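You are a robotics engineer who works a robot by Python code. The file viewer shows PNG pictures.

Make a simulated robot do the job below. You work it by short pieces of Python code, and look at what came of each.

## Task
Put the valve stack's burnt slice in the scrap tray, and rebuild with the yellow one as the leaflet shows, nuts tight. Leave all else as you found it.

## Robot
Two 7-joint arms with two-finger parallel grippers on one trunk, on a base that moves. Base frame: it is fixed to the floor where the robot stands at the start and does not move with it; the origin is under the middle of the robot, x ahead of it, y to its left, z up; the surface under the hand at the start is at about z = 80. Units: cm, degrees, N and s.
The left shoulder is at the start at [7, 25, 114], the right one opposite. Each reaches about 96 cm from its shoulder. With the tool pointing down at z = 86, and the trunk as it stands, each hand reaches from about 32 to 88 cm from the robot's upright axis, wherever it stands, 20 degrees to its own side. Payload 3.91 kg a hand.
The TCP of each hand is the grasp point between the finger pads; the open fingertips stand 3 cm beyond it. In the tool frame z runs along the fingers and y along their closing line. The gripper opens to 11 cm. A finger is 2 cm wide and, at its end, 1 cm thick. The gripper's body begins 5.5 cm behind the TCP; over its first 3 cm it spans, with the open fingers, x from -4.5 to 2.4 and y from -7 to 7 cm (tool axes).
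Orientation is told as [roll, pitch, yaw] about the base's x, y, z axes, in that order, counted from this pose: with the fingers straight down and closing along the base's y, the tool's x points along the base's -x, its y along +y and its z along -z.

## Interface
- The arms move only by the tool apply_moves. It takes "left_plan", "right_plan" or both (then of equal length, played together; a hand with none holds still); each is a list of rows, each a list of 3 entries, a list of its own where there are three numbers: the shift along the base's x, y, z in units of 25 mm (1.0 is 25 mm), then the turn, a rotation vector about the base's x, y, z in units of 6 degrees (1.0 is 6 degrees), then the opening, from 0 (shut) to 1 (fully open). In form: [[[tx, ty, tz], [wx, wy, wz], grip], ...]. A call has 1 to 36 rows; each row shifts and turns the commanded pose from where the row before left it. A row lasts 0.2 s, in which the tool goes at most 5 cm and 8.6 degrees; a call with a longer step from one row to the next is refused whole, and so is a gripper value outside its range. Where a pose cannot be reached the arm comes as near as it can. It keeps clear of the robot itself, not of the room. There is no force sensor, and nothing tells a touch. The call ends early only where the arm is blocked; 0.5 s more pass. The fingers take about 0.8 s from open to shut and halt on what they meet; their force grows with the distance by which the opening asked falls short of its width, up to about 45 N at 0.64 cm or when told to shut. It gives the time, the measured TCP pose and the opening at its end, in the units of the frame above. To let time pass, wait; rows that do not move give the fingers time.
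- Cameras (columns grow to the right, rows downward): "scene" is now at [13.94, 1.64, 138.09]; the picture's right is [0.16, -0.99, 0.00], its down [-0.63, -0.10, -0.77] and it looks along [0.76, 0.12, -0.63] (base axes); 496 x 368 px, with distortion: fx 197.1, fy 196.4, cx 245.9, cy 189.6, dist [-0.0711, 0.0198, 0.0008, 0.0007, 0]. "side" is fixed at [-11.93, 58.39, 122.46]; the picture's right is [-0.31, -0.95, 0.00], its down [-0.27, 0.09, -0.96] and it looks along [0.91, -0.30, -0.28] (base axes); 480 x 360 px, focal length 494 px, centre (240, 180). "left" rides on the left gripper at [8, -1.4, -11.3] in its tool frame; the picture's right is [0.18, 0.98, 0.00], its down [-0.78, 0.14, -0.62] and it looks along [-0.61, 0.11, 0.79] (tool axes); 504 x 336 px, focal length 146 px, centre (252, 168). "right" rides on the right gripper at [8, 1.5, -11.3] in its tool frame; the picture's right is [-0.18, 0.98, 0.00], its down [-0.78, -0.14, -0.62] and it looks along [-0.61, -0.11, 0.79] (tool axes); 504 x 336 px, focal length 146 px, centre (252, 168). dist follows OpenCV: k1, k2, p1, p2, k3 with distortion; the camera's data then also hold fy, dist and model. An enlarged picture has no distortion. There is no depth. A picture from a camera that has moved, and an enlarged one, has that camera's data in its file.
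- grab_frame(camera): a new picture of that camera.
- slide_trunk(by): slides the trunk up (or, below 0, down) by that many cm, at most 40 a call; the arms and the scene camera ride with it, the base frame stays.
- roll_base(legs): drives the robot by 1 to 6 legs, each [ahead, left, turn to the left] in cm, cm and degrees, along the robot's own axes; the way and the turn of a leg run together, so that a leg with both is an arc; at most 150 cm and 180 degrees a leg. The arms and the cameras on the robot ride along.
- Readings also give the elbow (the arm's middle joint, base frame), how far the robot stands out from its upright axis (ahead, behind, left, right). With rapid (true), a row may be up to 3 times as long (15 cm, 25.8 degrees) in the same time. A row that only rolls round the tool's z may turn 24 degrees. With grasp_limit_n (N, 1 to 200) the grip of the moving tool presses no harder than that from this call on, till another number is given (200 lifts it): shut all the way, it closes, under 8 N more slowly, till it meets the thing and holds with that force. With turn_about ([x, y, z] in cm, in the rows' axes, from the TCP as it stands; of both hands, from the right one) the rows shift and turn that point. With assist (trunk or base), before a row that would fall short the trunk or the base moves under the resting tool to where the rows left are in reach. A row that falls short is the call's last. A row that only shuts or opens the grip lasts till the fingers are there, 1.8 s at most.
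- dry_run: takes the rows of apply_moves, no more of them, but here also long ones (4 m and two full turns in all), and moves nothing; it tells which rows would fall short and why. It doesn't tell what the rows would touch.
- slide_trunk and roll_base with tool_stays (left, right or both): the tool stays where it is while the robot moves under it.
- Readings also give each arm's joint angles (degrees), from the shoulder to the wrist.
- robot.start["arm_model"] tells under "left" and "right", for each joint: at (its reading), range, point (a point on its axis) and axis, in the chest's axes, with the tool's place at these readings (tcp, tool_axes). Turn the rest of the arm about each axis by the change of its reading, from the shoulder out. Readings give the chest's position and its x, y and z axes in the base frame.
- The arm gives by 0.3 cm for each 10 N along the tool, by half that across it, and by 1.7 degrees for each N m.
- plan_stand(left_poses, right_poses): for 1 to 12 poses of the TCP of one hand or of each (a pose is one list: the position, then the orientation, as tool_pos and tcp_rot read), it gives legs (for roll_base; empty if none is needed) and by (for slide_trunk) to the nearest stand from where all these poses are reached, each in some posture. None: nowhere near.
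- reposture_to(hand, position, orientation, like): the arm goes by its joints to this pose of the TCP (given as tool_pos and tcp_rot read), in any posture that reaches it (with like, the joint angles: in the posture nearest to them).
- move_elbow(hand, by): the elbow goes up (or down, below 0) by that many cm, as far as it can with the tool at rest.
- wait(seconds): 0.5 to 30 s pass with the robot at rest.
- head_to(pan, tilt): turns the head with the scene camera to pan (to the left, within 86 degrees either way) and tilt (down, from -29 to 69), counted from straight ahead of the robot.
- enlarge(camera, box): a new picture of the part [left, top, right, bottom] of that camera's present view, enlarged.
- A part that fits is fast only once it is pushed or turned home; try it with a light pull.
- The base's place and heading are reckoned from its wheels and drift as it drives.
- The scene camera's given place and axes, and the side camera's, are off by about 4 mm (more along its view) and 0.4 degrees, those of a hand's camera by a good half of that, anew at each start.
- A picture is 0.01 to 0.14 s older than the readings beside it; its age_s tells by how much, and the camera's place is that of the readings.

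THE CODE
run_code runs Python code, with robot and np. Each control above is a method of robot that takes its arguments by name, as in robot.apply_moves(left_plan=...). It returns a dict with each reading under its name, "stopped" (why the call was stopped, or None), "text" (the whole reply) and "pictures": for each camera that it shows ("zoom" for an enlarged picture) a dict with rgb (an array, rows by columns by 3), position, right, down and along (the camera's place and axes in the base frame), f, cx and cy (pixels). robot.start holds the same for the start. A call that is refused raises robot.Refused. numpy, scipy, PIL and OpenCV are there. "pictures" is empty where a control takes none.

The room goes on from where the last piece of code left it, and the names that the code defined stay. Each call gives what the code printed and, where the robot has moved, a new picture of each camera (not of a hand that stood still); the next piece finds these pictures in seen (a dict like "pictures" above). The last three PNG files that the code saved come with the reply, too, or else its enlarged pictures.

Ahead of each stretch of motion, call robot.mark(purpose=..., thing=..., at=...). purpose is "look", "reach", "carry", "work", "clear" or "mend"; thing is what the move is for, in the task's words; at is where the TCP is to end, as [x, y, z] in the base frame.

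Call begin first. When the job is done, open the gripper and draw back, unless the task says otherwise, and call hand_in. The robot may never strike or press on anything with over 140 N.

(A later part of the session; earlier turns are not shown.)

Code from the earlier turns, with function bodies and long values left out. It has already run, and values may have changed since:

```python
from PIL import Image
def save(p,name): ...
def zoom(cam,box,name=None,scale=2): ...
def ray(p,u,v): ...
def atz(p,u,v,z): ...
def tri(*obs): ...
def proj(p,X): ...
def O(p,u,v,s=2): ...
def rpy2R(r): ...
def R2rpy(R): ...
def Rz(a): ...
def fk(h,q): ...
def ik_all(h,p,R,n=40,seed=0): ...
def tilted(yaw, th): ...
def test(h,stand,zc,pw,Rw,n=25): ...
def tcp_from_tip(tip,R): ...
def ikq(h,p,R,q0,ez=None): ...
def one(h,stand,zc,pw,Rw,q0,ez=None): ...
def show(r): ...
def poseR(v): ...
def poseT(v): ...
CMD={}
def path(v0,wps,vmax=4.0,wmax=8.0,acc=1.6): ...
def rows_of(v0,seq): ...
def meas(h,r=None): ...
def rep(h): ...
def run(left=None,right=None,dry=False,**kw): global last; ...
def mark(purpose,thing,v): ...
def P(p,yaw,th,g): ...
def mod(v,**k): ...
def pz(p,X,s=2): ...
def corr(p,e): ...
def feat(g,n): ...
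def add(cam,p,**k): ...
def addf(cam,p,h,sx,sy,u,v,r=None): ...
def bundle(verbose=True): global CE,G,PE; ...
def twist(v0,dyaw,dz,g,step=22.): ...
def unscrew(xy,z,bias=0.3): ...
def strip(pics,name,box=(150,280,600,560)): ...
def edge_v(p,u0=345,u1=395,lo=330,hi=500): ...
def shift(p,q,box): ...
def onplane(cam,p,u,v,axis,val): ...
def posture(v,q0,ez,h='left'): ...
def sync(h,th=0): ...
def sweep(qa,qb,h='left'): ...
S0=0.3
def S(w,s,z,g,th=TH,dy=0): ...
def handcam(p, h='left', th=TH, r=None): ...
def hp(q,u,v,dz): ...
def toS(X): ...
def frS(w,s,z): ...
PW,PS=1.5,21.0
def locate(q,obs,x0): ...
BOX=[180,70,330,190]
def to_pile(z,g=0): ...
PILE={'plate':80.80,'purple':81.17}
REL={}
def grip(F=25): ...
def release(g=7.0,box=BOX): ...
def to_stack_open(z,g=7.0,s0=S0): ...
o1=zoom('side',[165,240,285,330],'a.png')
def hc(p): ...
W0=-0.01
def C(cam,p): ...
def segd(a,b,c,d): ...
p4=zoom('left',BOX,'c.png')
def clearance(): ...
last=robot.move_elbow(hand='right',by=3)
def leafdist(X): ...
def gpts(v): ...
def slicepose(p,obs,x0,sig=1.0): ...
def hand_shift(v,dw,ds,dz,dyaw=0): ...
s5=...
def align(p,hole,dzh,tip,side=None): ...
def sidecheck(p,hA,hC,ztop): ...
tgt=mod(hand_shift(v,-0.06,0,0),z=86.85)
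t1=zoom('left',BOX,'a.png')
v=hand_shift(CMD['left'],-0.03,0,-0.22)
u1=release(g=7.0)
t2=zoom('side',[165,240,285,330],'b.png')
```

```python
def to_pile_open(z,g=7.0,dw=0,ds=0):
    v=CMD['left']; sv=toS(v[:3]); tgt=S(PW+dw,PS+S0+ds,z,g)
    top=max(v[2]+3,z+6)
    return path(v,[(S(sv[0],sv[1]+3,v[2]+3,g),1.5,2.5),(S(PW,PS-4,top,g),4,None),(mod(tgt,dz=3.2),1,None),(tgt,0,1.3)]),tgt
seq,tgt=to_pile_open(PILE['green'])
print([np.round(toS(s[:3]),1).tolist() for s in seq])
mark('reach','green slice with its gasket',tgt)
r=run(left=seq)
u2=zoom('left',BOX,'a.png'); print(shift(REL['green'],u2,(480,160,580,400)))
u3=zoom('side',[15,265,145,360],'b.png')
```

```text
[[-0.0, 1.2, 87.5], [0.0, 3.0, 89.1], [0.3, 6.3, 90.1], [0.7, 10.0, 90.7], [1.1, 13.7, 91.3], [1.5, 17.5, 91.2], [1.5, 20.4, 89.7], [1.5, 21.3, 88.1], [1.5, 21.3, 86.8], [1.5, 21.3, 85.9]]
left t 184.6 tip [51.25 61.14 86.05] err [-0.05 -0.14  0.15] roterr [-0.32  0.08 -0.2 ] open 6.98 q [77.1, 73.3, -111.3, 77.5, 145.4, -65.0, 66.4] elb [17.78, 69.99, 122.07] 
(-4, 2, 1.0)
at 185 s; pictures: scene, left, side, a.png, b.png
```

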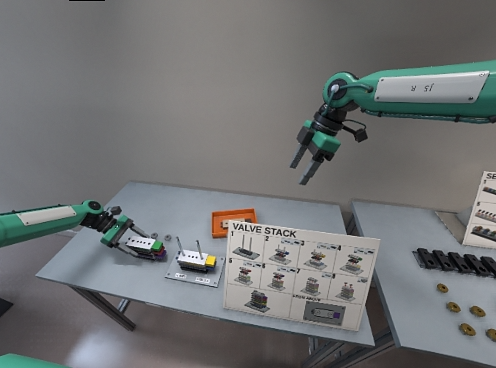

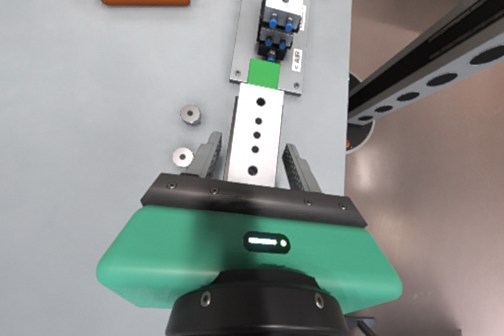

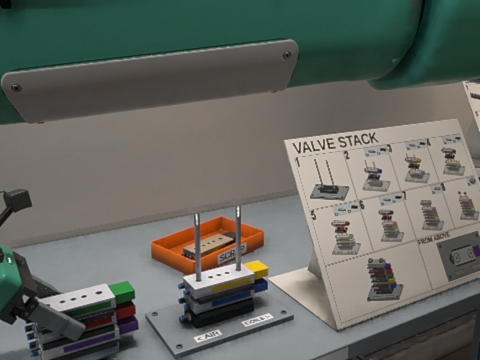

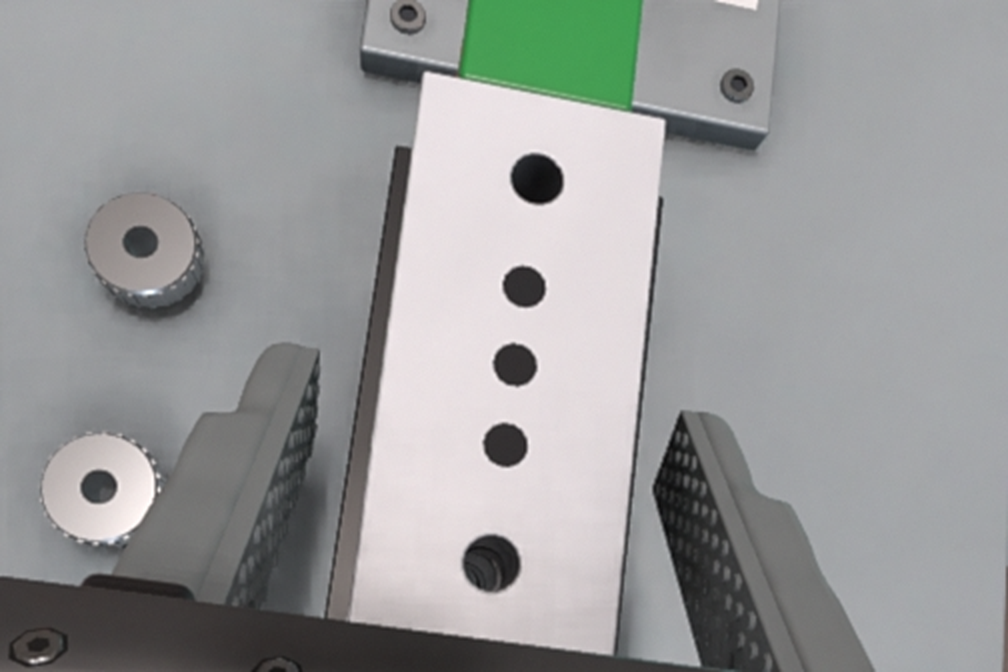

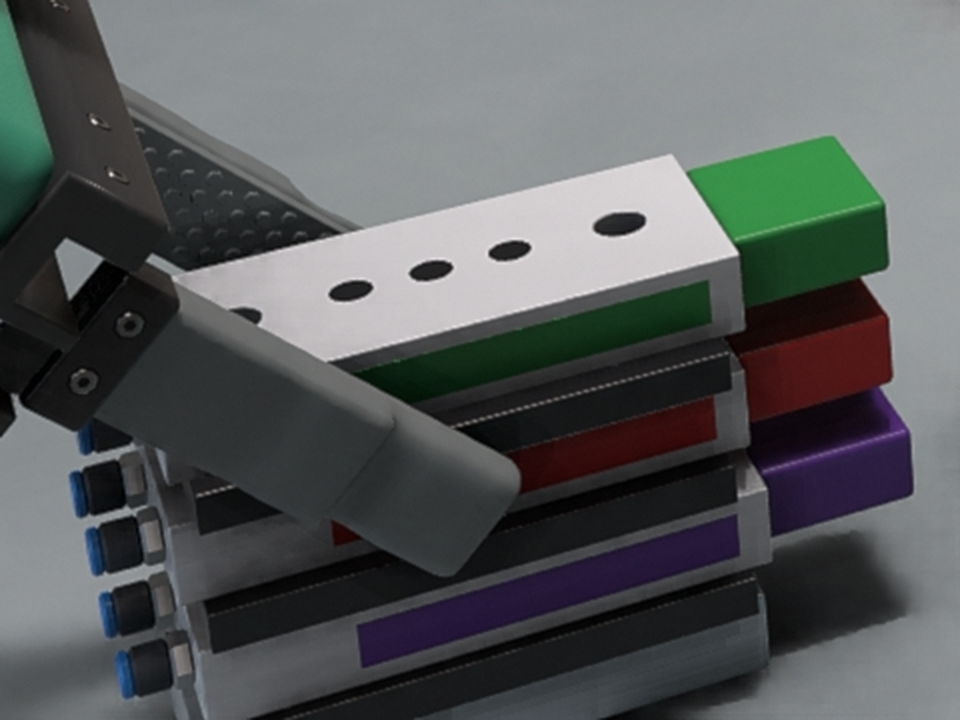

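```python
def grip(F=22):
    v=mod(CMD['left'],g=0)
    run(left=[v],grasp_limit_n=6)
    run(left=[v,v],grasp_limit_n=F)
    return zoom('left',BOX)
def to_rods(z,dw=0,ds=0):
    v=CMD['left']; tgt=S(W0+dw,S0+ds,z,0)
    return path(v,[(mod(v,dz=1.5),.5,1.2),(mod(v,z=z+1.3),7,None),(mod(tgt,dz=1.3),1.2,None),(tgt,0,.7)],vmax=2.8,acc=.9),tgt
v=hand_shift(CMD['left'],0.03,0.03,-0.1)
mark('carry','green slice with its gasket',S(W0,S0,87.05,0))
run(left=[v]); w0=grip()
seq,tgt=to_rods(98.45,dw=.03)
print([np.round(toS(s[:3]),1).tolist() for s in seq])
Image.fromarray(w0['rgb']).resize((1008,672),Image.LANCZOS).save('c.png')
```

```text
left t 185.0 tip [51.32 61.34 85.89] err [0.   0.02 0.09] roterr [-0.32  0.08 -0.2 ] open 6.98 q [76.9, 73.1, -111.2, 77.1, 145.5, -65.0, 66.2] elb [17.67, 69.93, 122.19] 
left t 186.6 tip [51.33 61.32 85.87] err [0.   0.   0.07] roterr [-0.1  -0.02 -0.26] open 5.4 q [77.9, 72.8, -113.0, 77.0, 146.2, -64.4, 65.6] elb [17.95, 70.03, 122.45] 
left t 187.1 tip [51.33 61.32 85.87] err [0.   0.   0.07] roterr [-0.1  -0.02 -0.26] open 5.33 q [77.9, 72.8, -113.0, 77.0, 146.2, -64.4, 65.6] elb [17.98, 69.76, 122.42] 
[[1.5, 21.3, 86.7], [1.5, 21.3, 88.3], [1.5, 21.3, 90.8], [1.5, 21.3, 93.5], [1.5, 20.9, 96.3], [1.4, 19.3, 98.5], [1.2, 16.7, 99.5], [1.0, 14.0, 99.8], [0.8, 11.2, 99.8], [0.6, 8.4, 99.8], [0.4, 5.7, 99.8], [0.2, 3.0, 99.8], [0.1, 1.0, 99.7], [0.0, 0.3, 99.1], [0.0, 0.3, 98.4]]
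at 187 s; pictures: scene, left, side, c.png
```

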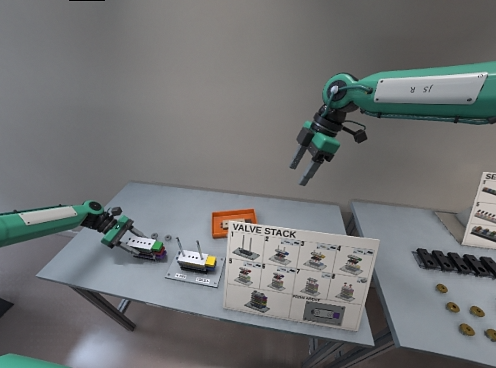

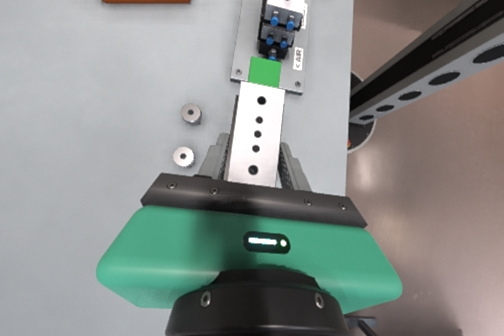

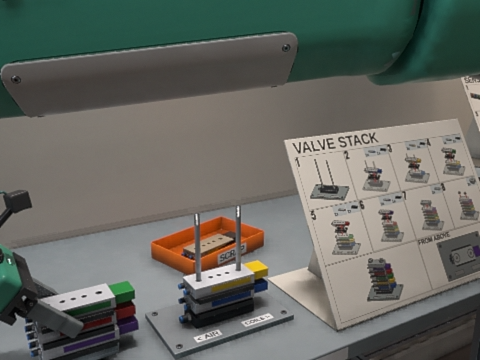

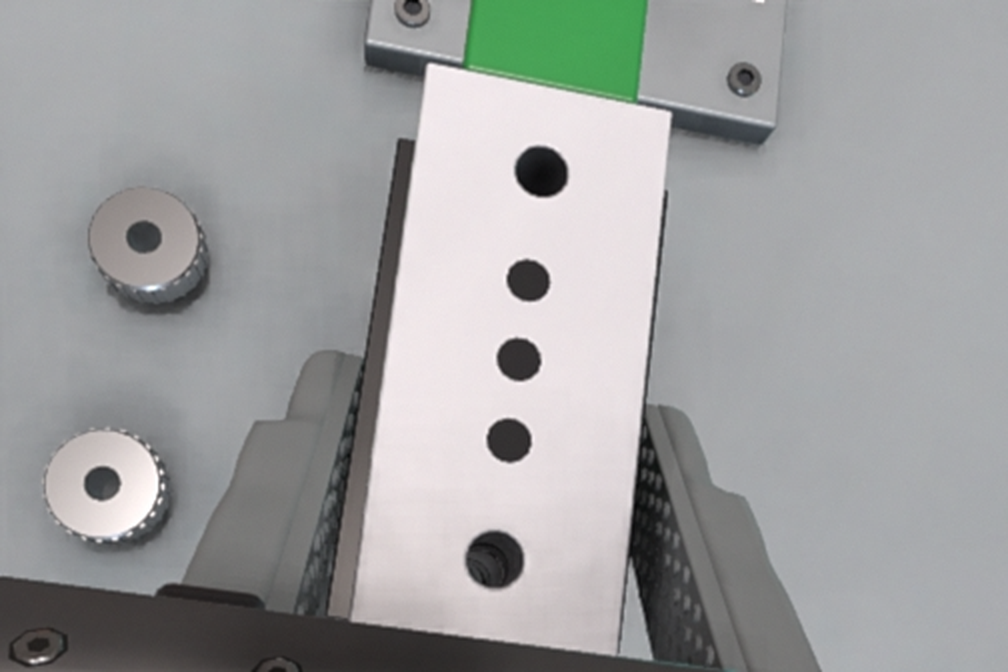

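```python
r=run(left=seq)
t1=zoom('left',[215,140,290,190],'a.png')
t2=zoom('side',[175,168,265,235],'b.png')
t3=zoom('left',BOX,'c.png')
```

```text
left t 190.4 tip [53.99 40.56 98.54] err [-0.07  0.15  0.09] roterr [-0.11  0.05 -0.33] open 5.33 q [90.7, 72.9, -109.5, 111.3, 128.7, -50.4, 105.6] elb [18.78, 70.25, 125.89]
at 190 s; pictures: scene, left, side, a.png, b.png, c.png
```

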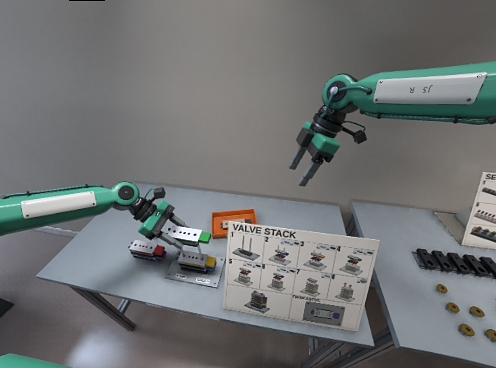

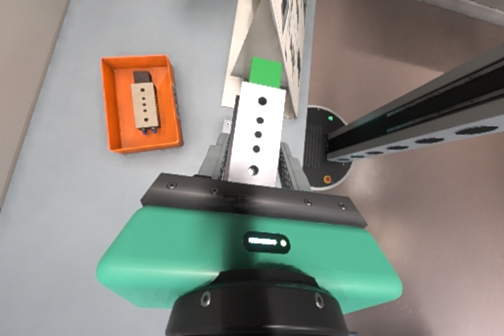

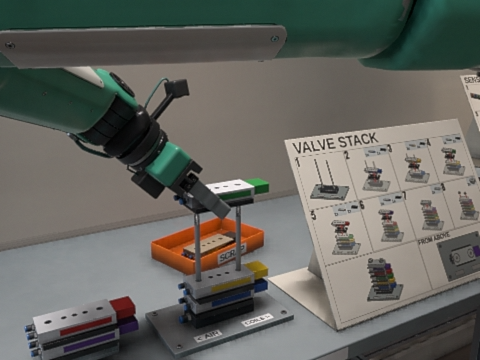

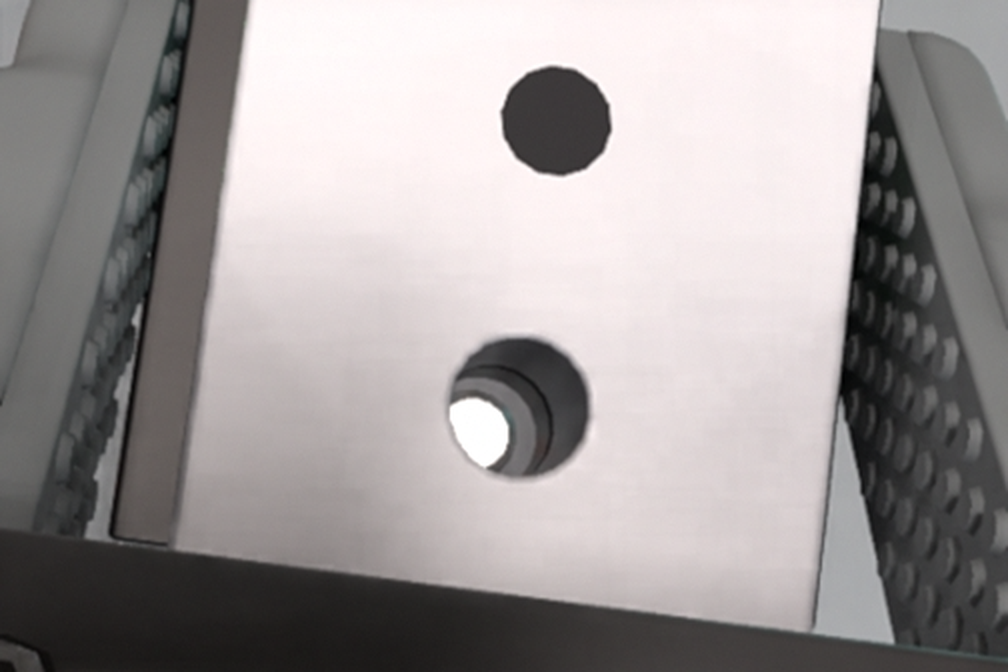

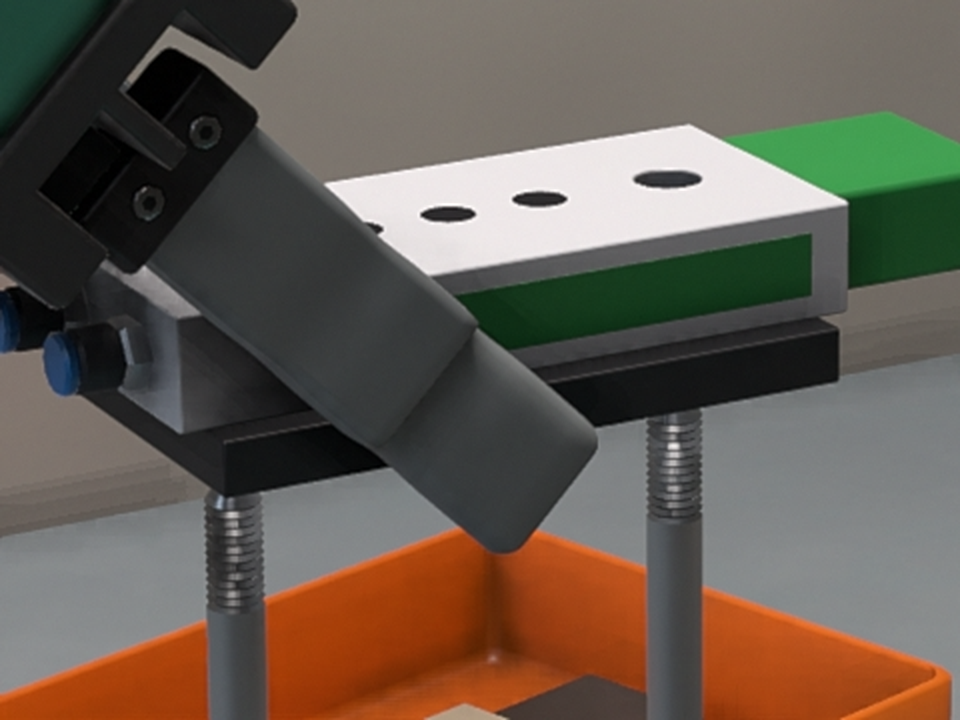

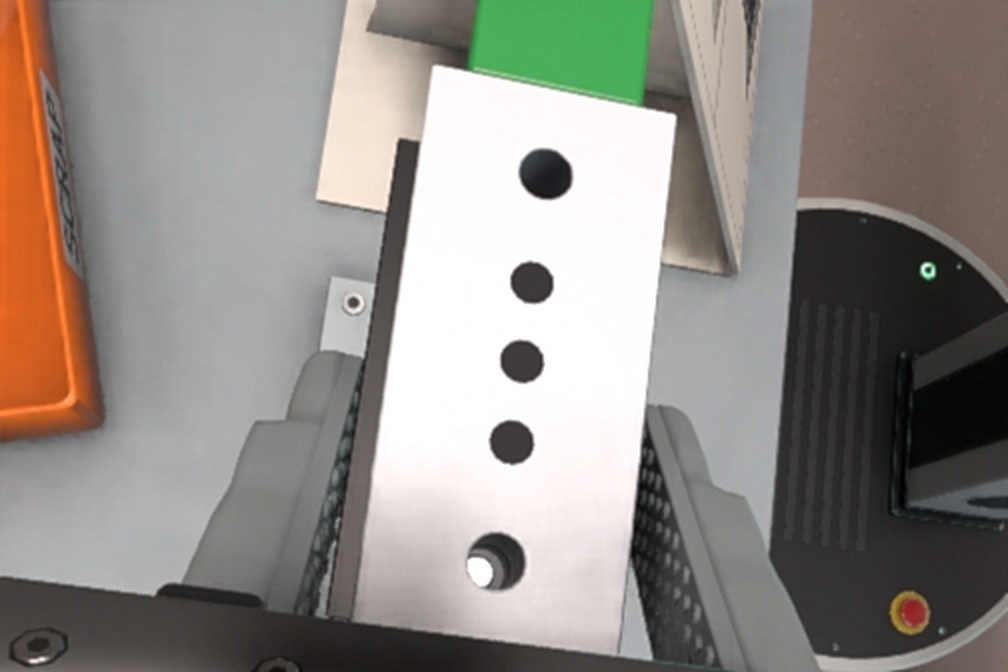

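```python
xg=slicepose(t3,dict(hC=(546,174),p1=(532,282),p0=(522,361),p2=(512,442),hA=(497,561),CB=(433,66),CF=(676,114)),[0,-.5,2.6])
d=align(t1,(519,407),2.65,(473,434))
sidecheck(t2,(0,0),(667.5,179),meas('left')[0][2]+2.65)
```

```text
part [ 0.1  -0.44  2.73  0.34  0.55  0.34] rms 0.25
hole [0.07 2.98 2.65] tip [ 0.04  2.9  -0.53] move hand by [-0.03 -0.07]
rodL pred [227.23 264.68] seen (0, 0)
rodR pred [674.27 188.95] seen (667.5, 179)
at 190 s; pictures: none, as the robot has not moved
```

```python
v=hand_shift(CMD['left'],-0.04,-0.08,-0.15)
r=run(left=[v,v]+path(v,[(mod(v,z=95.6),0,0.55)]),grasp_limit_n=200)
t1=zoom('left',BOX,'a.png')
t2=zoom('side',[175,185,265,252],'b.png')
```

```text
left t 192.2 tip [53.96 40.49 95.72] err [-0.07  0.16  0.12] roterr [-0.13  0.12 -0.2 ] open 5.35 q [87.3, 71.6, -109.8, 109.8, 128.7, -47.9, 103.0] elb [19.25, 69.82, 124.78]
at 192 s; pictures: scene, left, side, a.png, b.png
```

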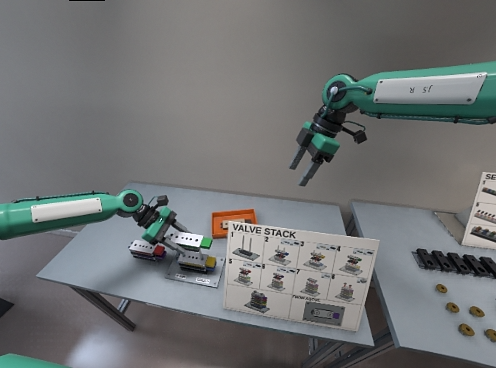

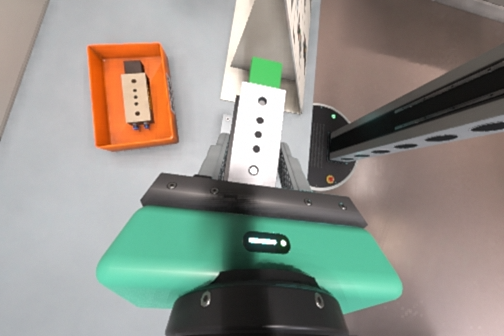

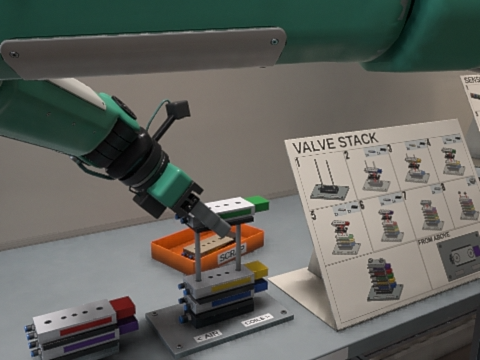

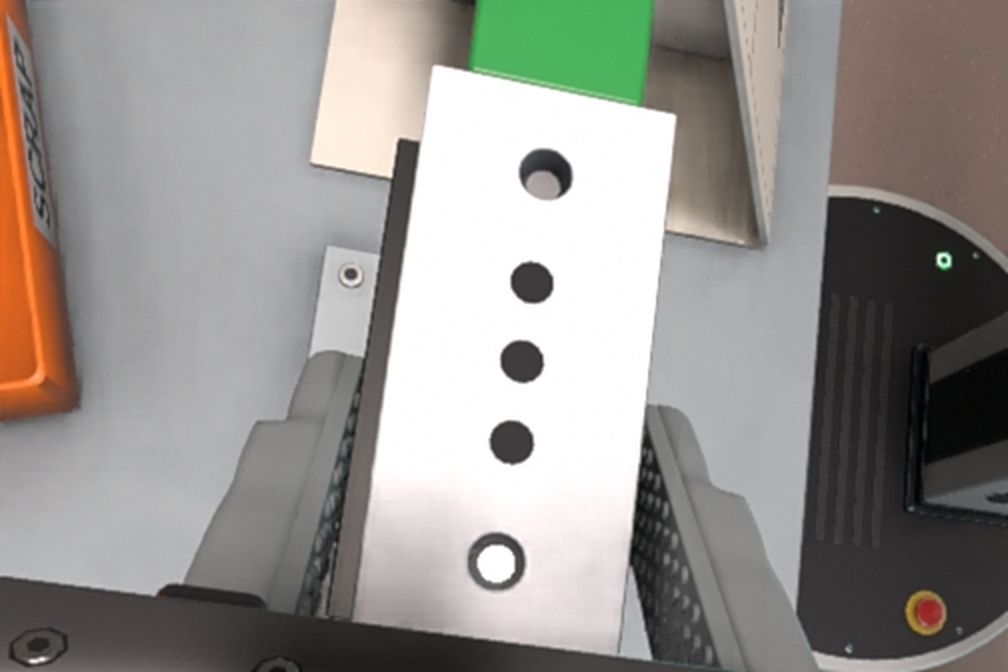

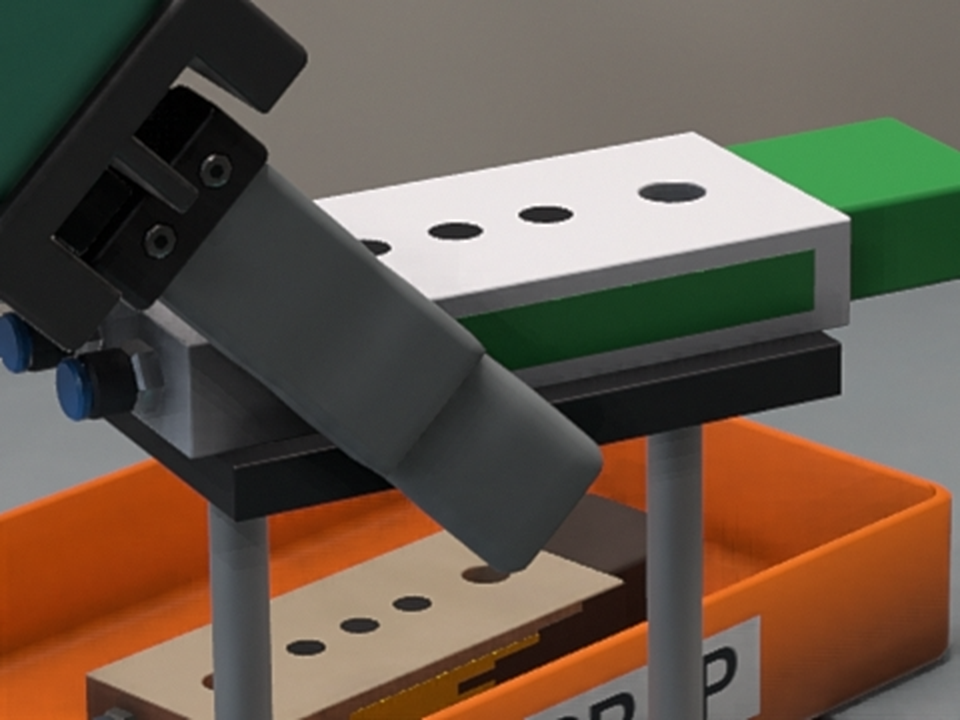

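```python
v=CMD['left']; tgt=mod(hand_shift(v,-0.04,0,0),z=86.97)
r=run(left=path(v,[(mod(tgt,z=v[2]-1),.3,1.2),(mod(tgt,dz=.8),.3,1.2),(tgt,0,0.45)],acc=.5))
t1=zoom('left',BOX,'a.png')
t2=zoom('side',[165,240,285,330],'b.png')
```

```text
left t 194.3 tip [53.99 40.27 87.13] err [-0.   -0.05  0.16] roterr [-0.11  0.05 -0.23] open 5.35 q [79.7, 67.0, -113.2, 103.8, 131.9, -40.9, 93.2] elb [21.91, 69.11, 122.04]
at 194 s; pictures: scene, left, side, a.png, b.png
```

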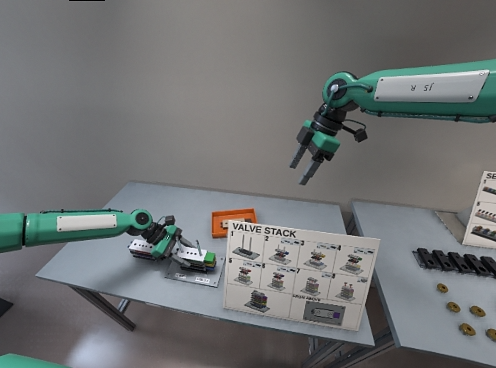

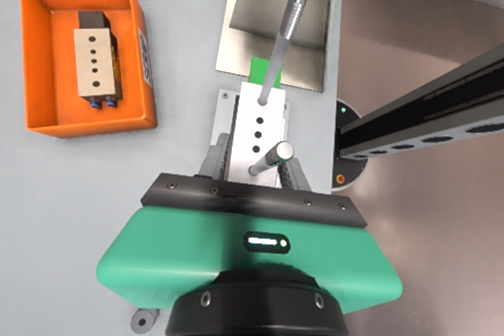

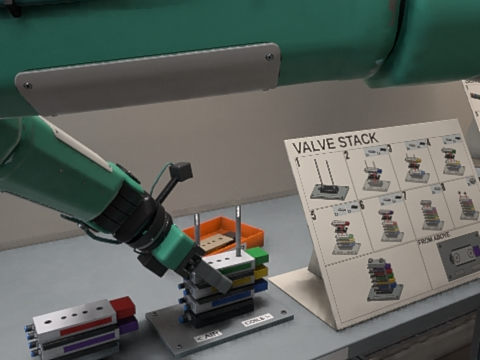

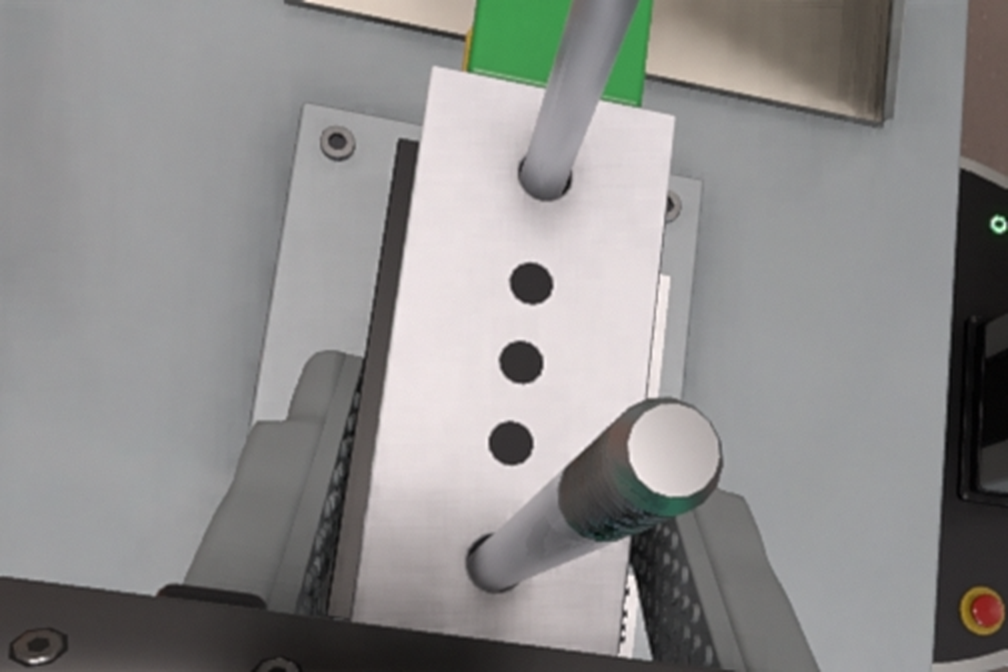

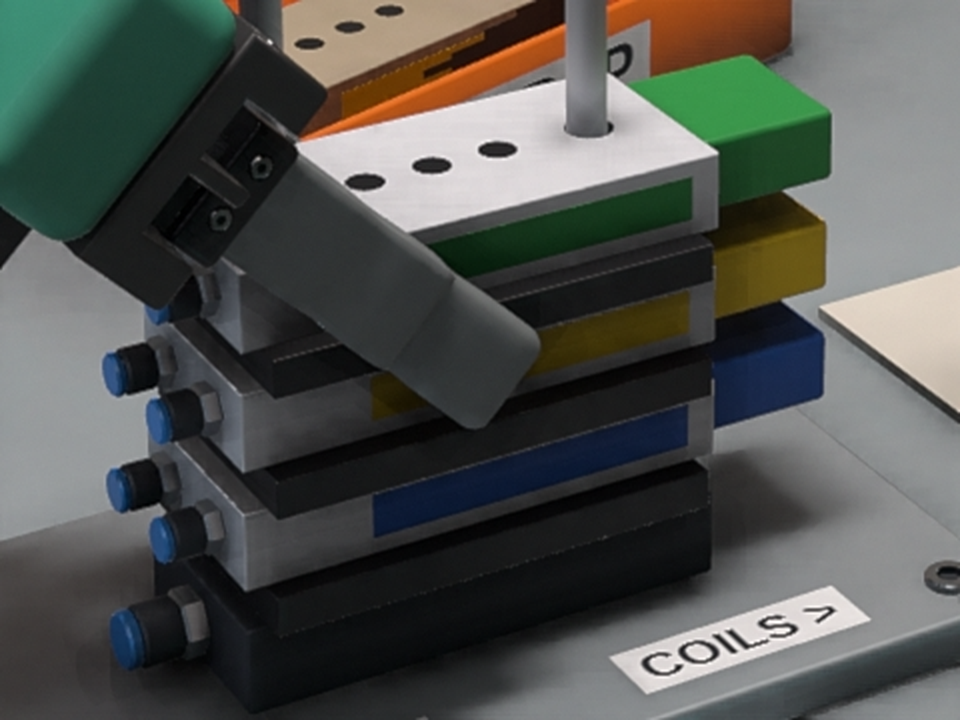

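```python
mark('clear','green slice with its gasket',CMD['left'])
u1=release(g=7.0)
seq,tgt=to_pile_open(PILE['red']-.08,dw=.03,ds=0.08)
mark('reach','red slice with its gasket',tgt)
r=run(left=seq)
u2=zoom('left',BOX,'a.png'); print(shift(REL['red'],u2,(480,160,580,400)))
u3=zoom('side',[15,265,145,360],'b.png')
```

```text
left t 195.2 tip [53.95 40.27 87.14] err [-0.04 -0.04  0.17] roterr [-0.18 -0.11 -0.18] open 5.39 q [79.6, 67.1, -113.1, 103.8, 131.9, -40.8, 93.1] elb [21.71, 69.07, 121.95] 
left t 195.5 tip [53.97 40.26 87.11] err [-0.03 -0.05  0.14] roterr [-0.29 -0.06 -0.16] open 6.97 q [79.5, 67.0, -113.1, 103.7, 132.0, -40.8, 93.0] elb [21.71, 69.07, 121.95] 
left t 197.9 tip [51.28 61.4  83.7 ] err [-0.03  0.03  0.22] roterr [-0.39 -0.08 -0.16] open 6.97 q [72.5, 71.5, -109.4, 74.7, 146.5, -64.0, 63.7] elb [18.72, 69.97, 121.09] 
(-6, -7, 0.99)
at 198 s; pictures: scene, left, side, a.png, b.png
```

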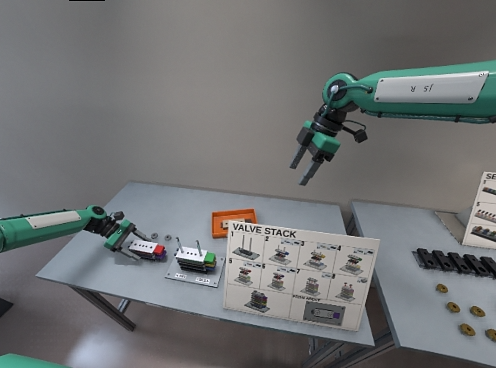

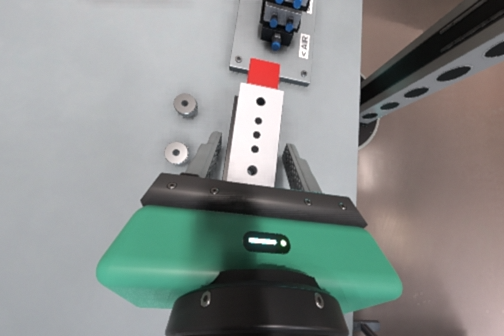

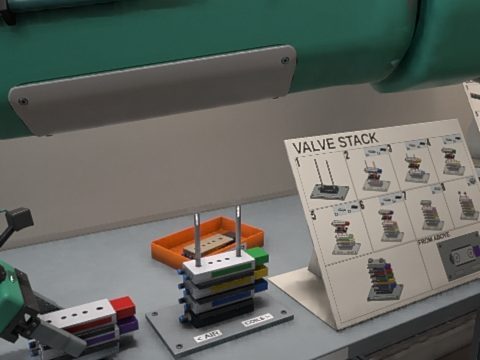

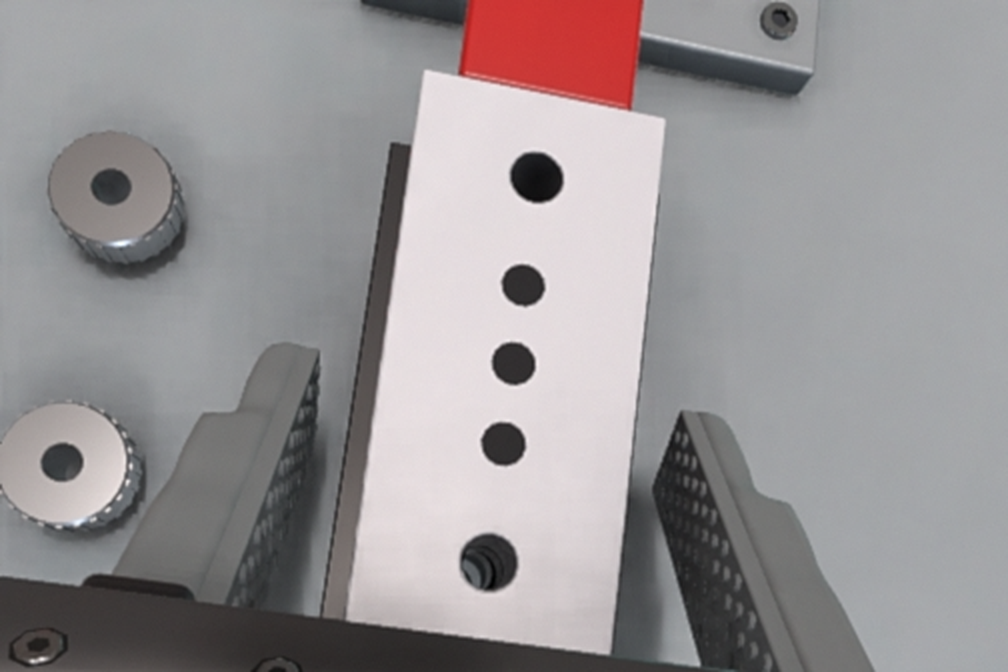

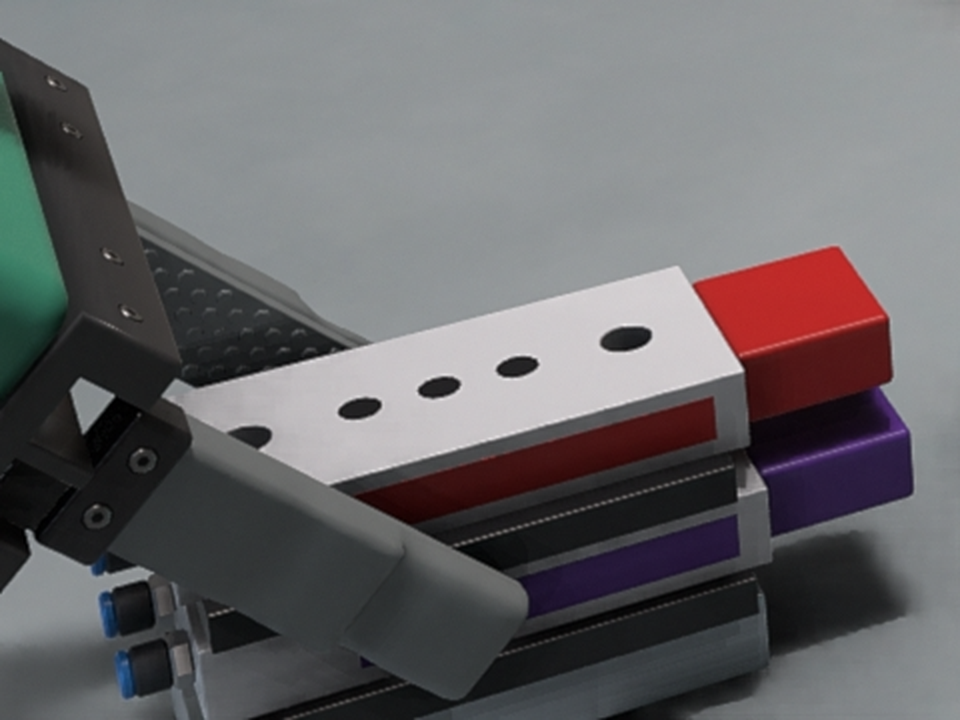

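```python
v=hand_shift(CMD['left'],0.11,0.03,-0.08)
mark('carry','red slice with its gasket',S(W0,S0,89.4,0))
run(left=[v]); w0=grip()
Image.fromarray(w0['rgb']).resize((1008,672),Image.LANCZOS).save('w0.png')
if 5.25<last['left_opening']<5.37:
    seq,tgt=to_rods(98.35,dw=-.02,ds=-.08)
    r=run(left=seq)
t1=zoom('left',[215,140,290,190],'a.png')
t2=zoom('side',[175,168,265,235],'b.png')
t3=zoom('left',BOX,'c.png')
```

```text
left t 198.6 tip [51.33 61.39 83.44] err [-0.08 -0.03  0.04] roterr [-0.39 -0.08 -0.16] open 6.97 q [72.4, 71.2, -109.3, 74.3, 146.6, -64.1, 63.5] elb [18.88, 69.66, 121.11] 
left t 200.5 tip [51.3  61.41 83.44] err [-0.12 -0.    0.04] roterr [ 0.08  0.09 -0.33] open 5.39 q [72.4, 71.3, -109.2, 74.5, 146.1, -63.9, 63.9] elb [18.81, 69.61, 121.08] 
left t 201.0 tip [51.34 61.39 83.45] err [-0.08 -0.02  0.05] roterr [-0.21  0.03 -0.13] open 5.37 q [72.3, 71.2, -109.1, 74.3, 146.3, -64.1, 63.8] elb [18.82, 69.5, 120.75]
at 201 s; pictures: scene, left, side, a.png, b.png, c.png
```

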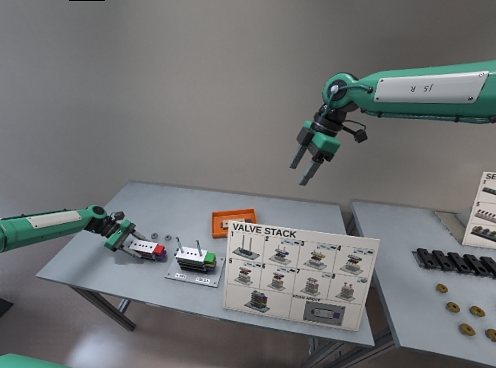

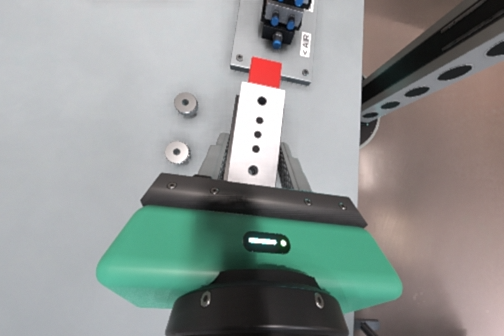

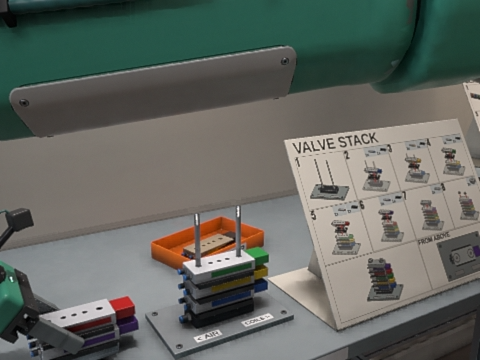

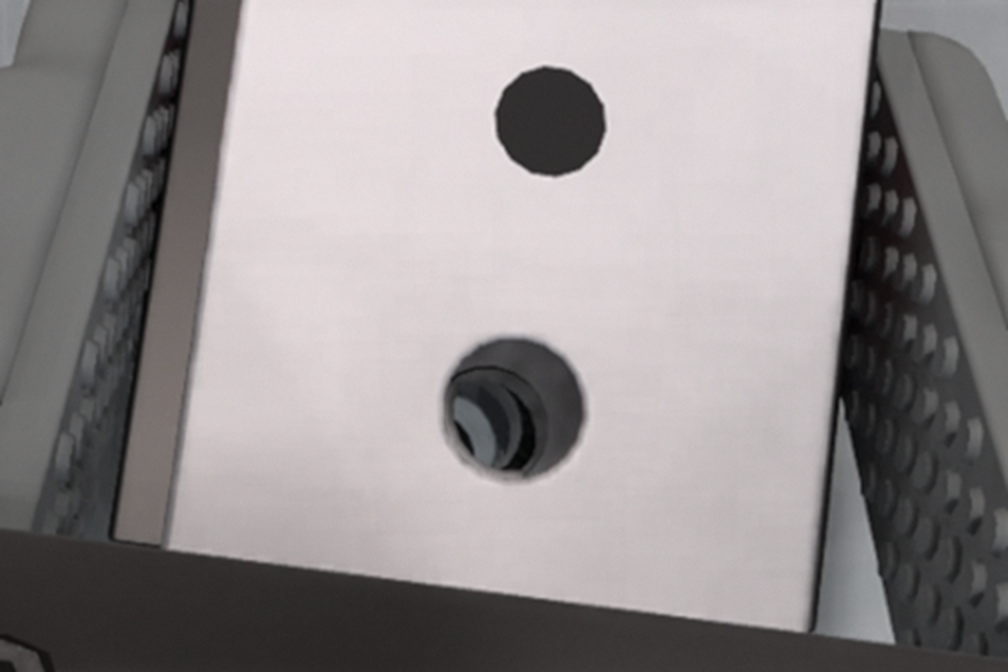

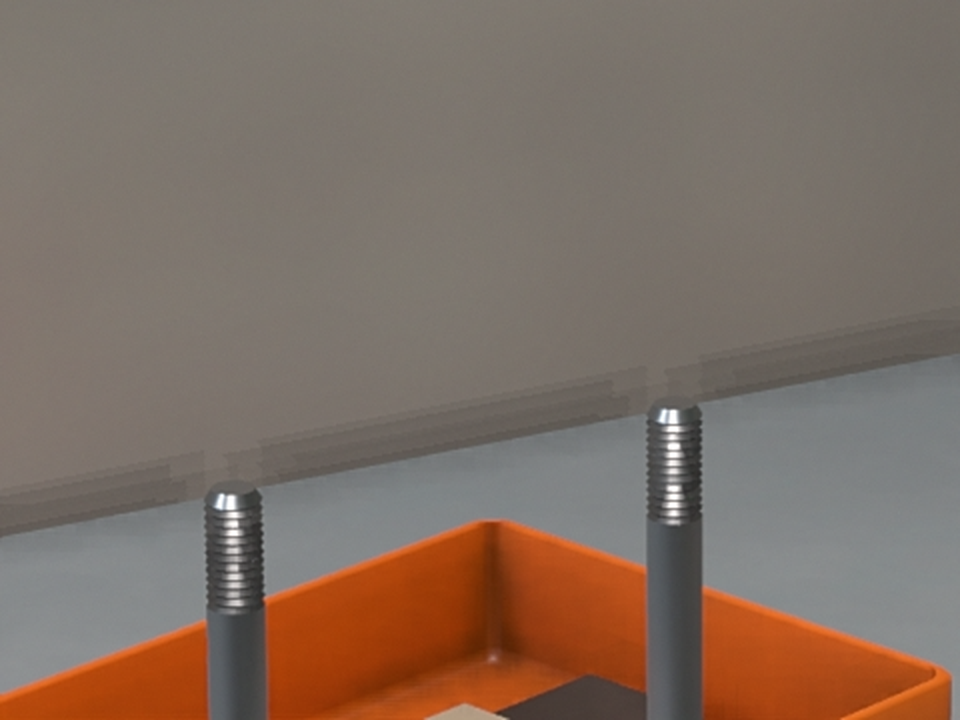

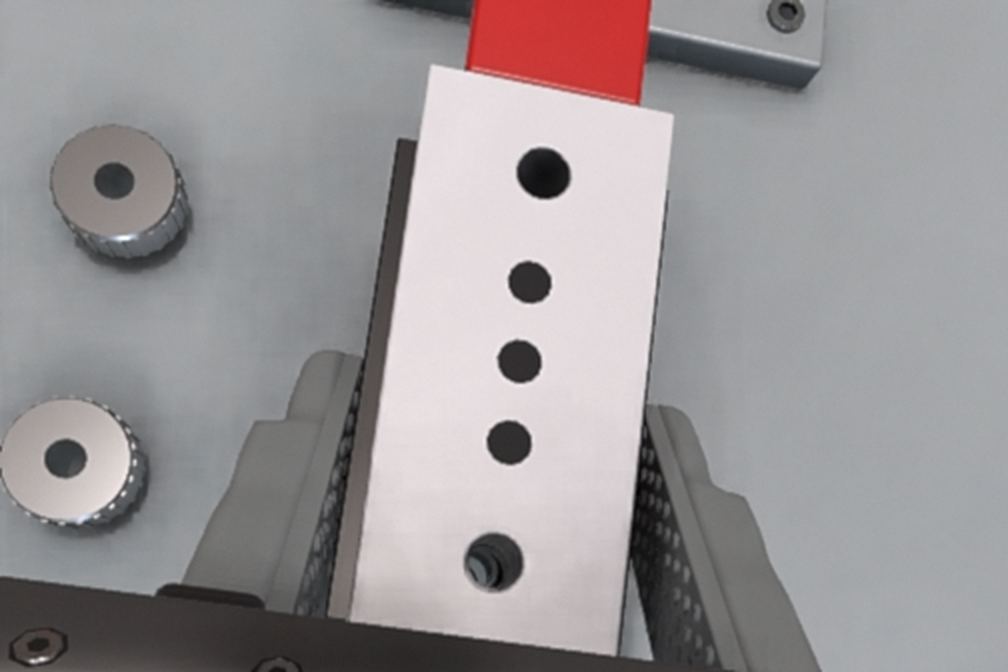

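```python
seq,tgt=to_rods(98.35,dw=-.02,ds=-.08)
r=run(left=seq)
t1=zoom('left',[215,140,290,190],'a.png')
t2=zoom('side',[175,168,265,235],'b.png')
t3=zoom('left',BOX,'c.png')
```

```text
left t 204.7 tip [54.02 40.2  98.58] err [-0.01 -0.12  0.23] roterr [ 0.08  0.09 -0.13] open 5.37 q [88.6, 72.9, -107.0, 111.5, 127.6, -50.8, 106.7] elb [18.49, 69.92, 125.31]
at 205 s; pictures: scene, left, side, a.png, b.png, c.png
```

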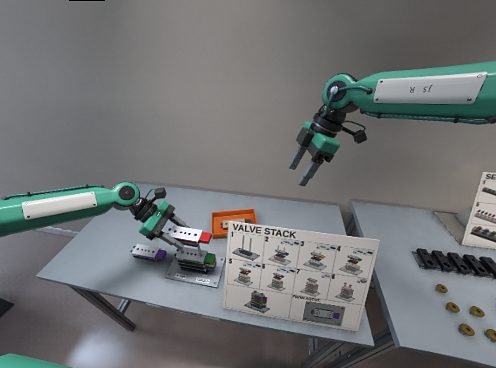

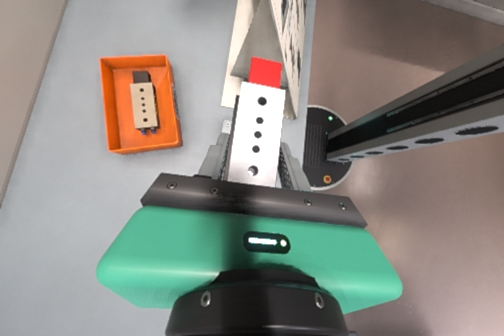

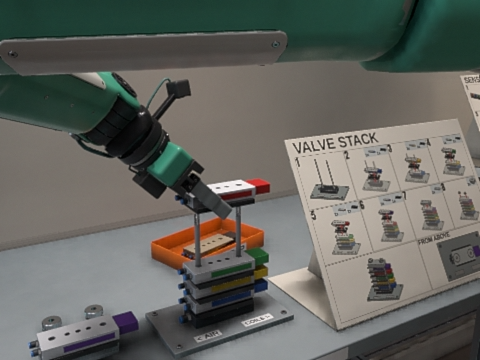

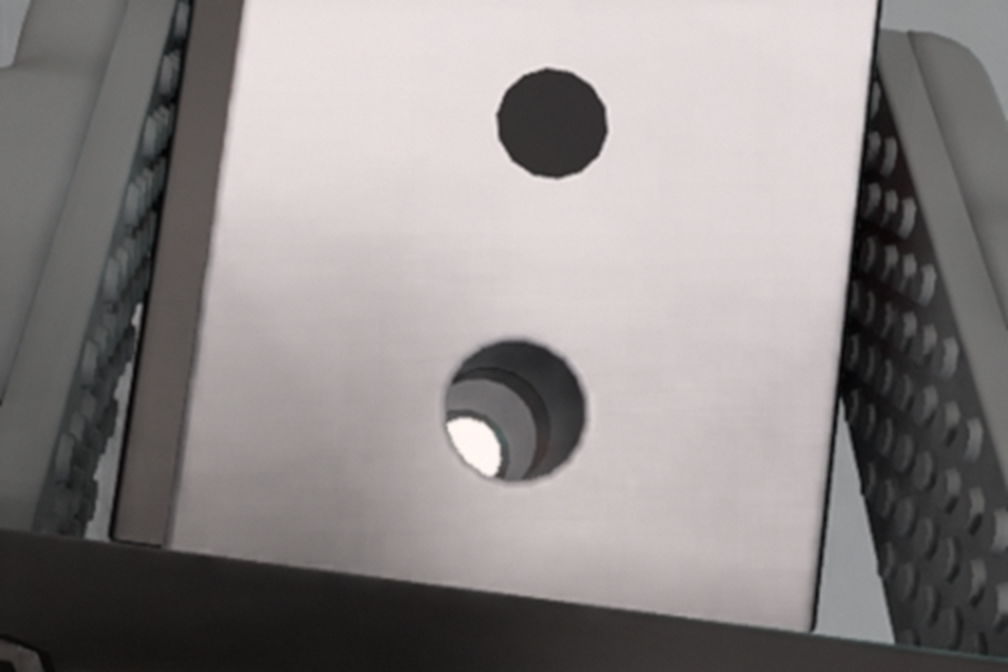

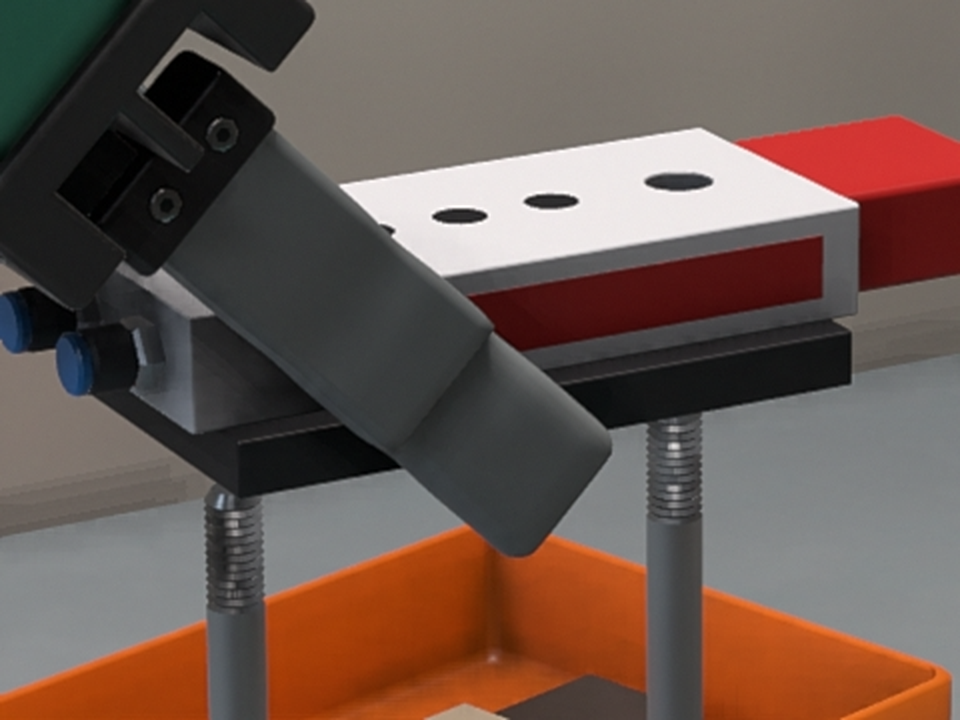

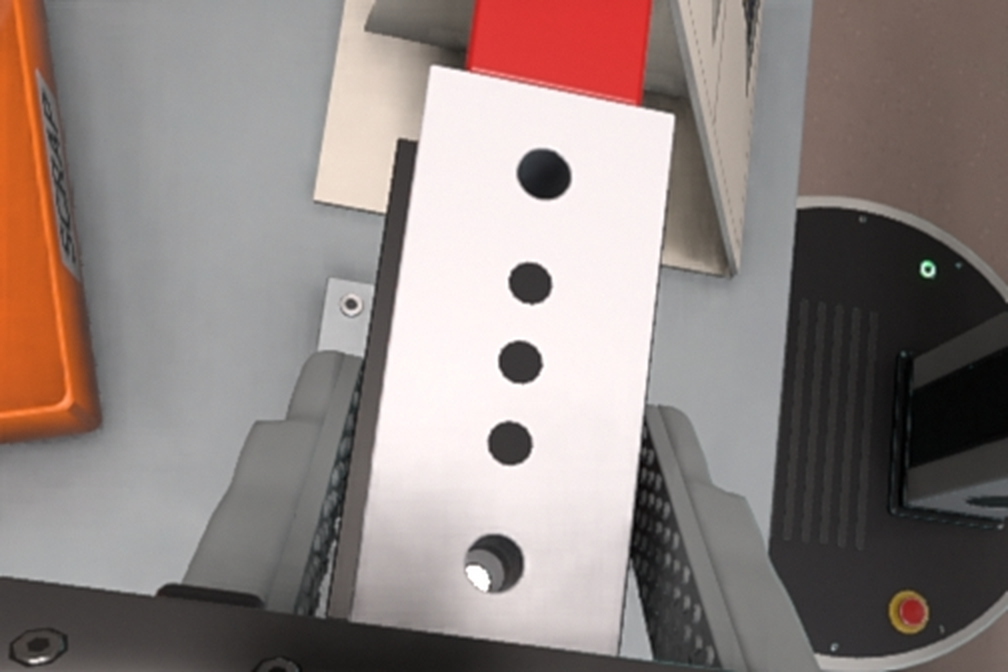

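```python
d=align(t1,(515,411),2.7,(465,454))
v=hand_shift(CMD['left'],0.0,0.065,-0.1)
r=run(left=[v,v]+path(v,[(mod(v,z=95.6),0,0.55)]),grasp_limit_n=200)
t1=zoom('left',BOX,'a.png')
t2=zoom('side',[175,185,265,252],'b.png')
```

```text
hole [0.1  3.01 2.7 ] tip [ 0.08  3.08 -0.57] move hand by [-0.02  0.06]
left t 206.3 tip [54.   40.47 96.05] err [-0.02  0.08  0.45] roterr [ 0.17  0.18 -0.3 ] open 5.31 q [85.6, 71.9, -107.3, 109.9, 127.5, -48.9, 104.2] elb [18.91, 69.99, 124.41]
at 206 s; pictures: scene, left, side, a.png, b.png
```

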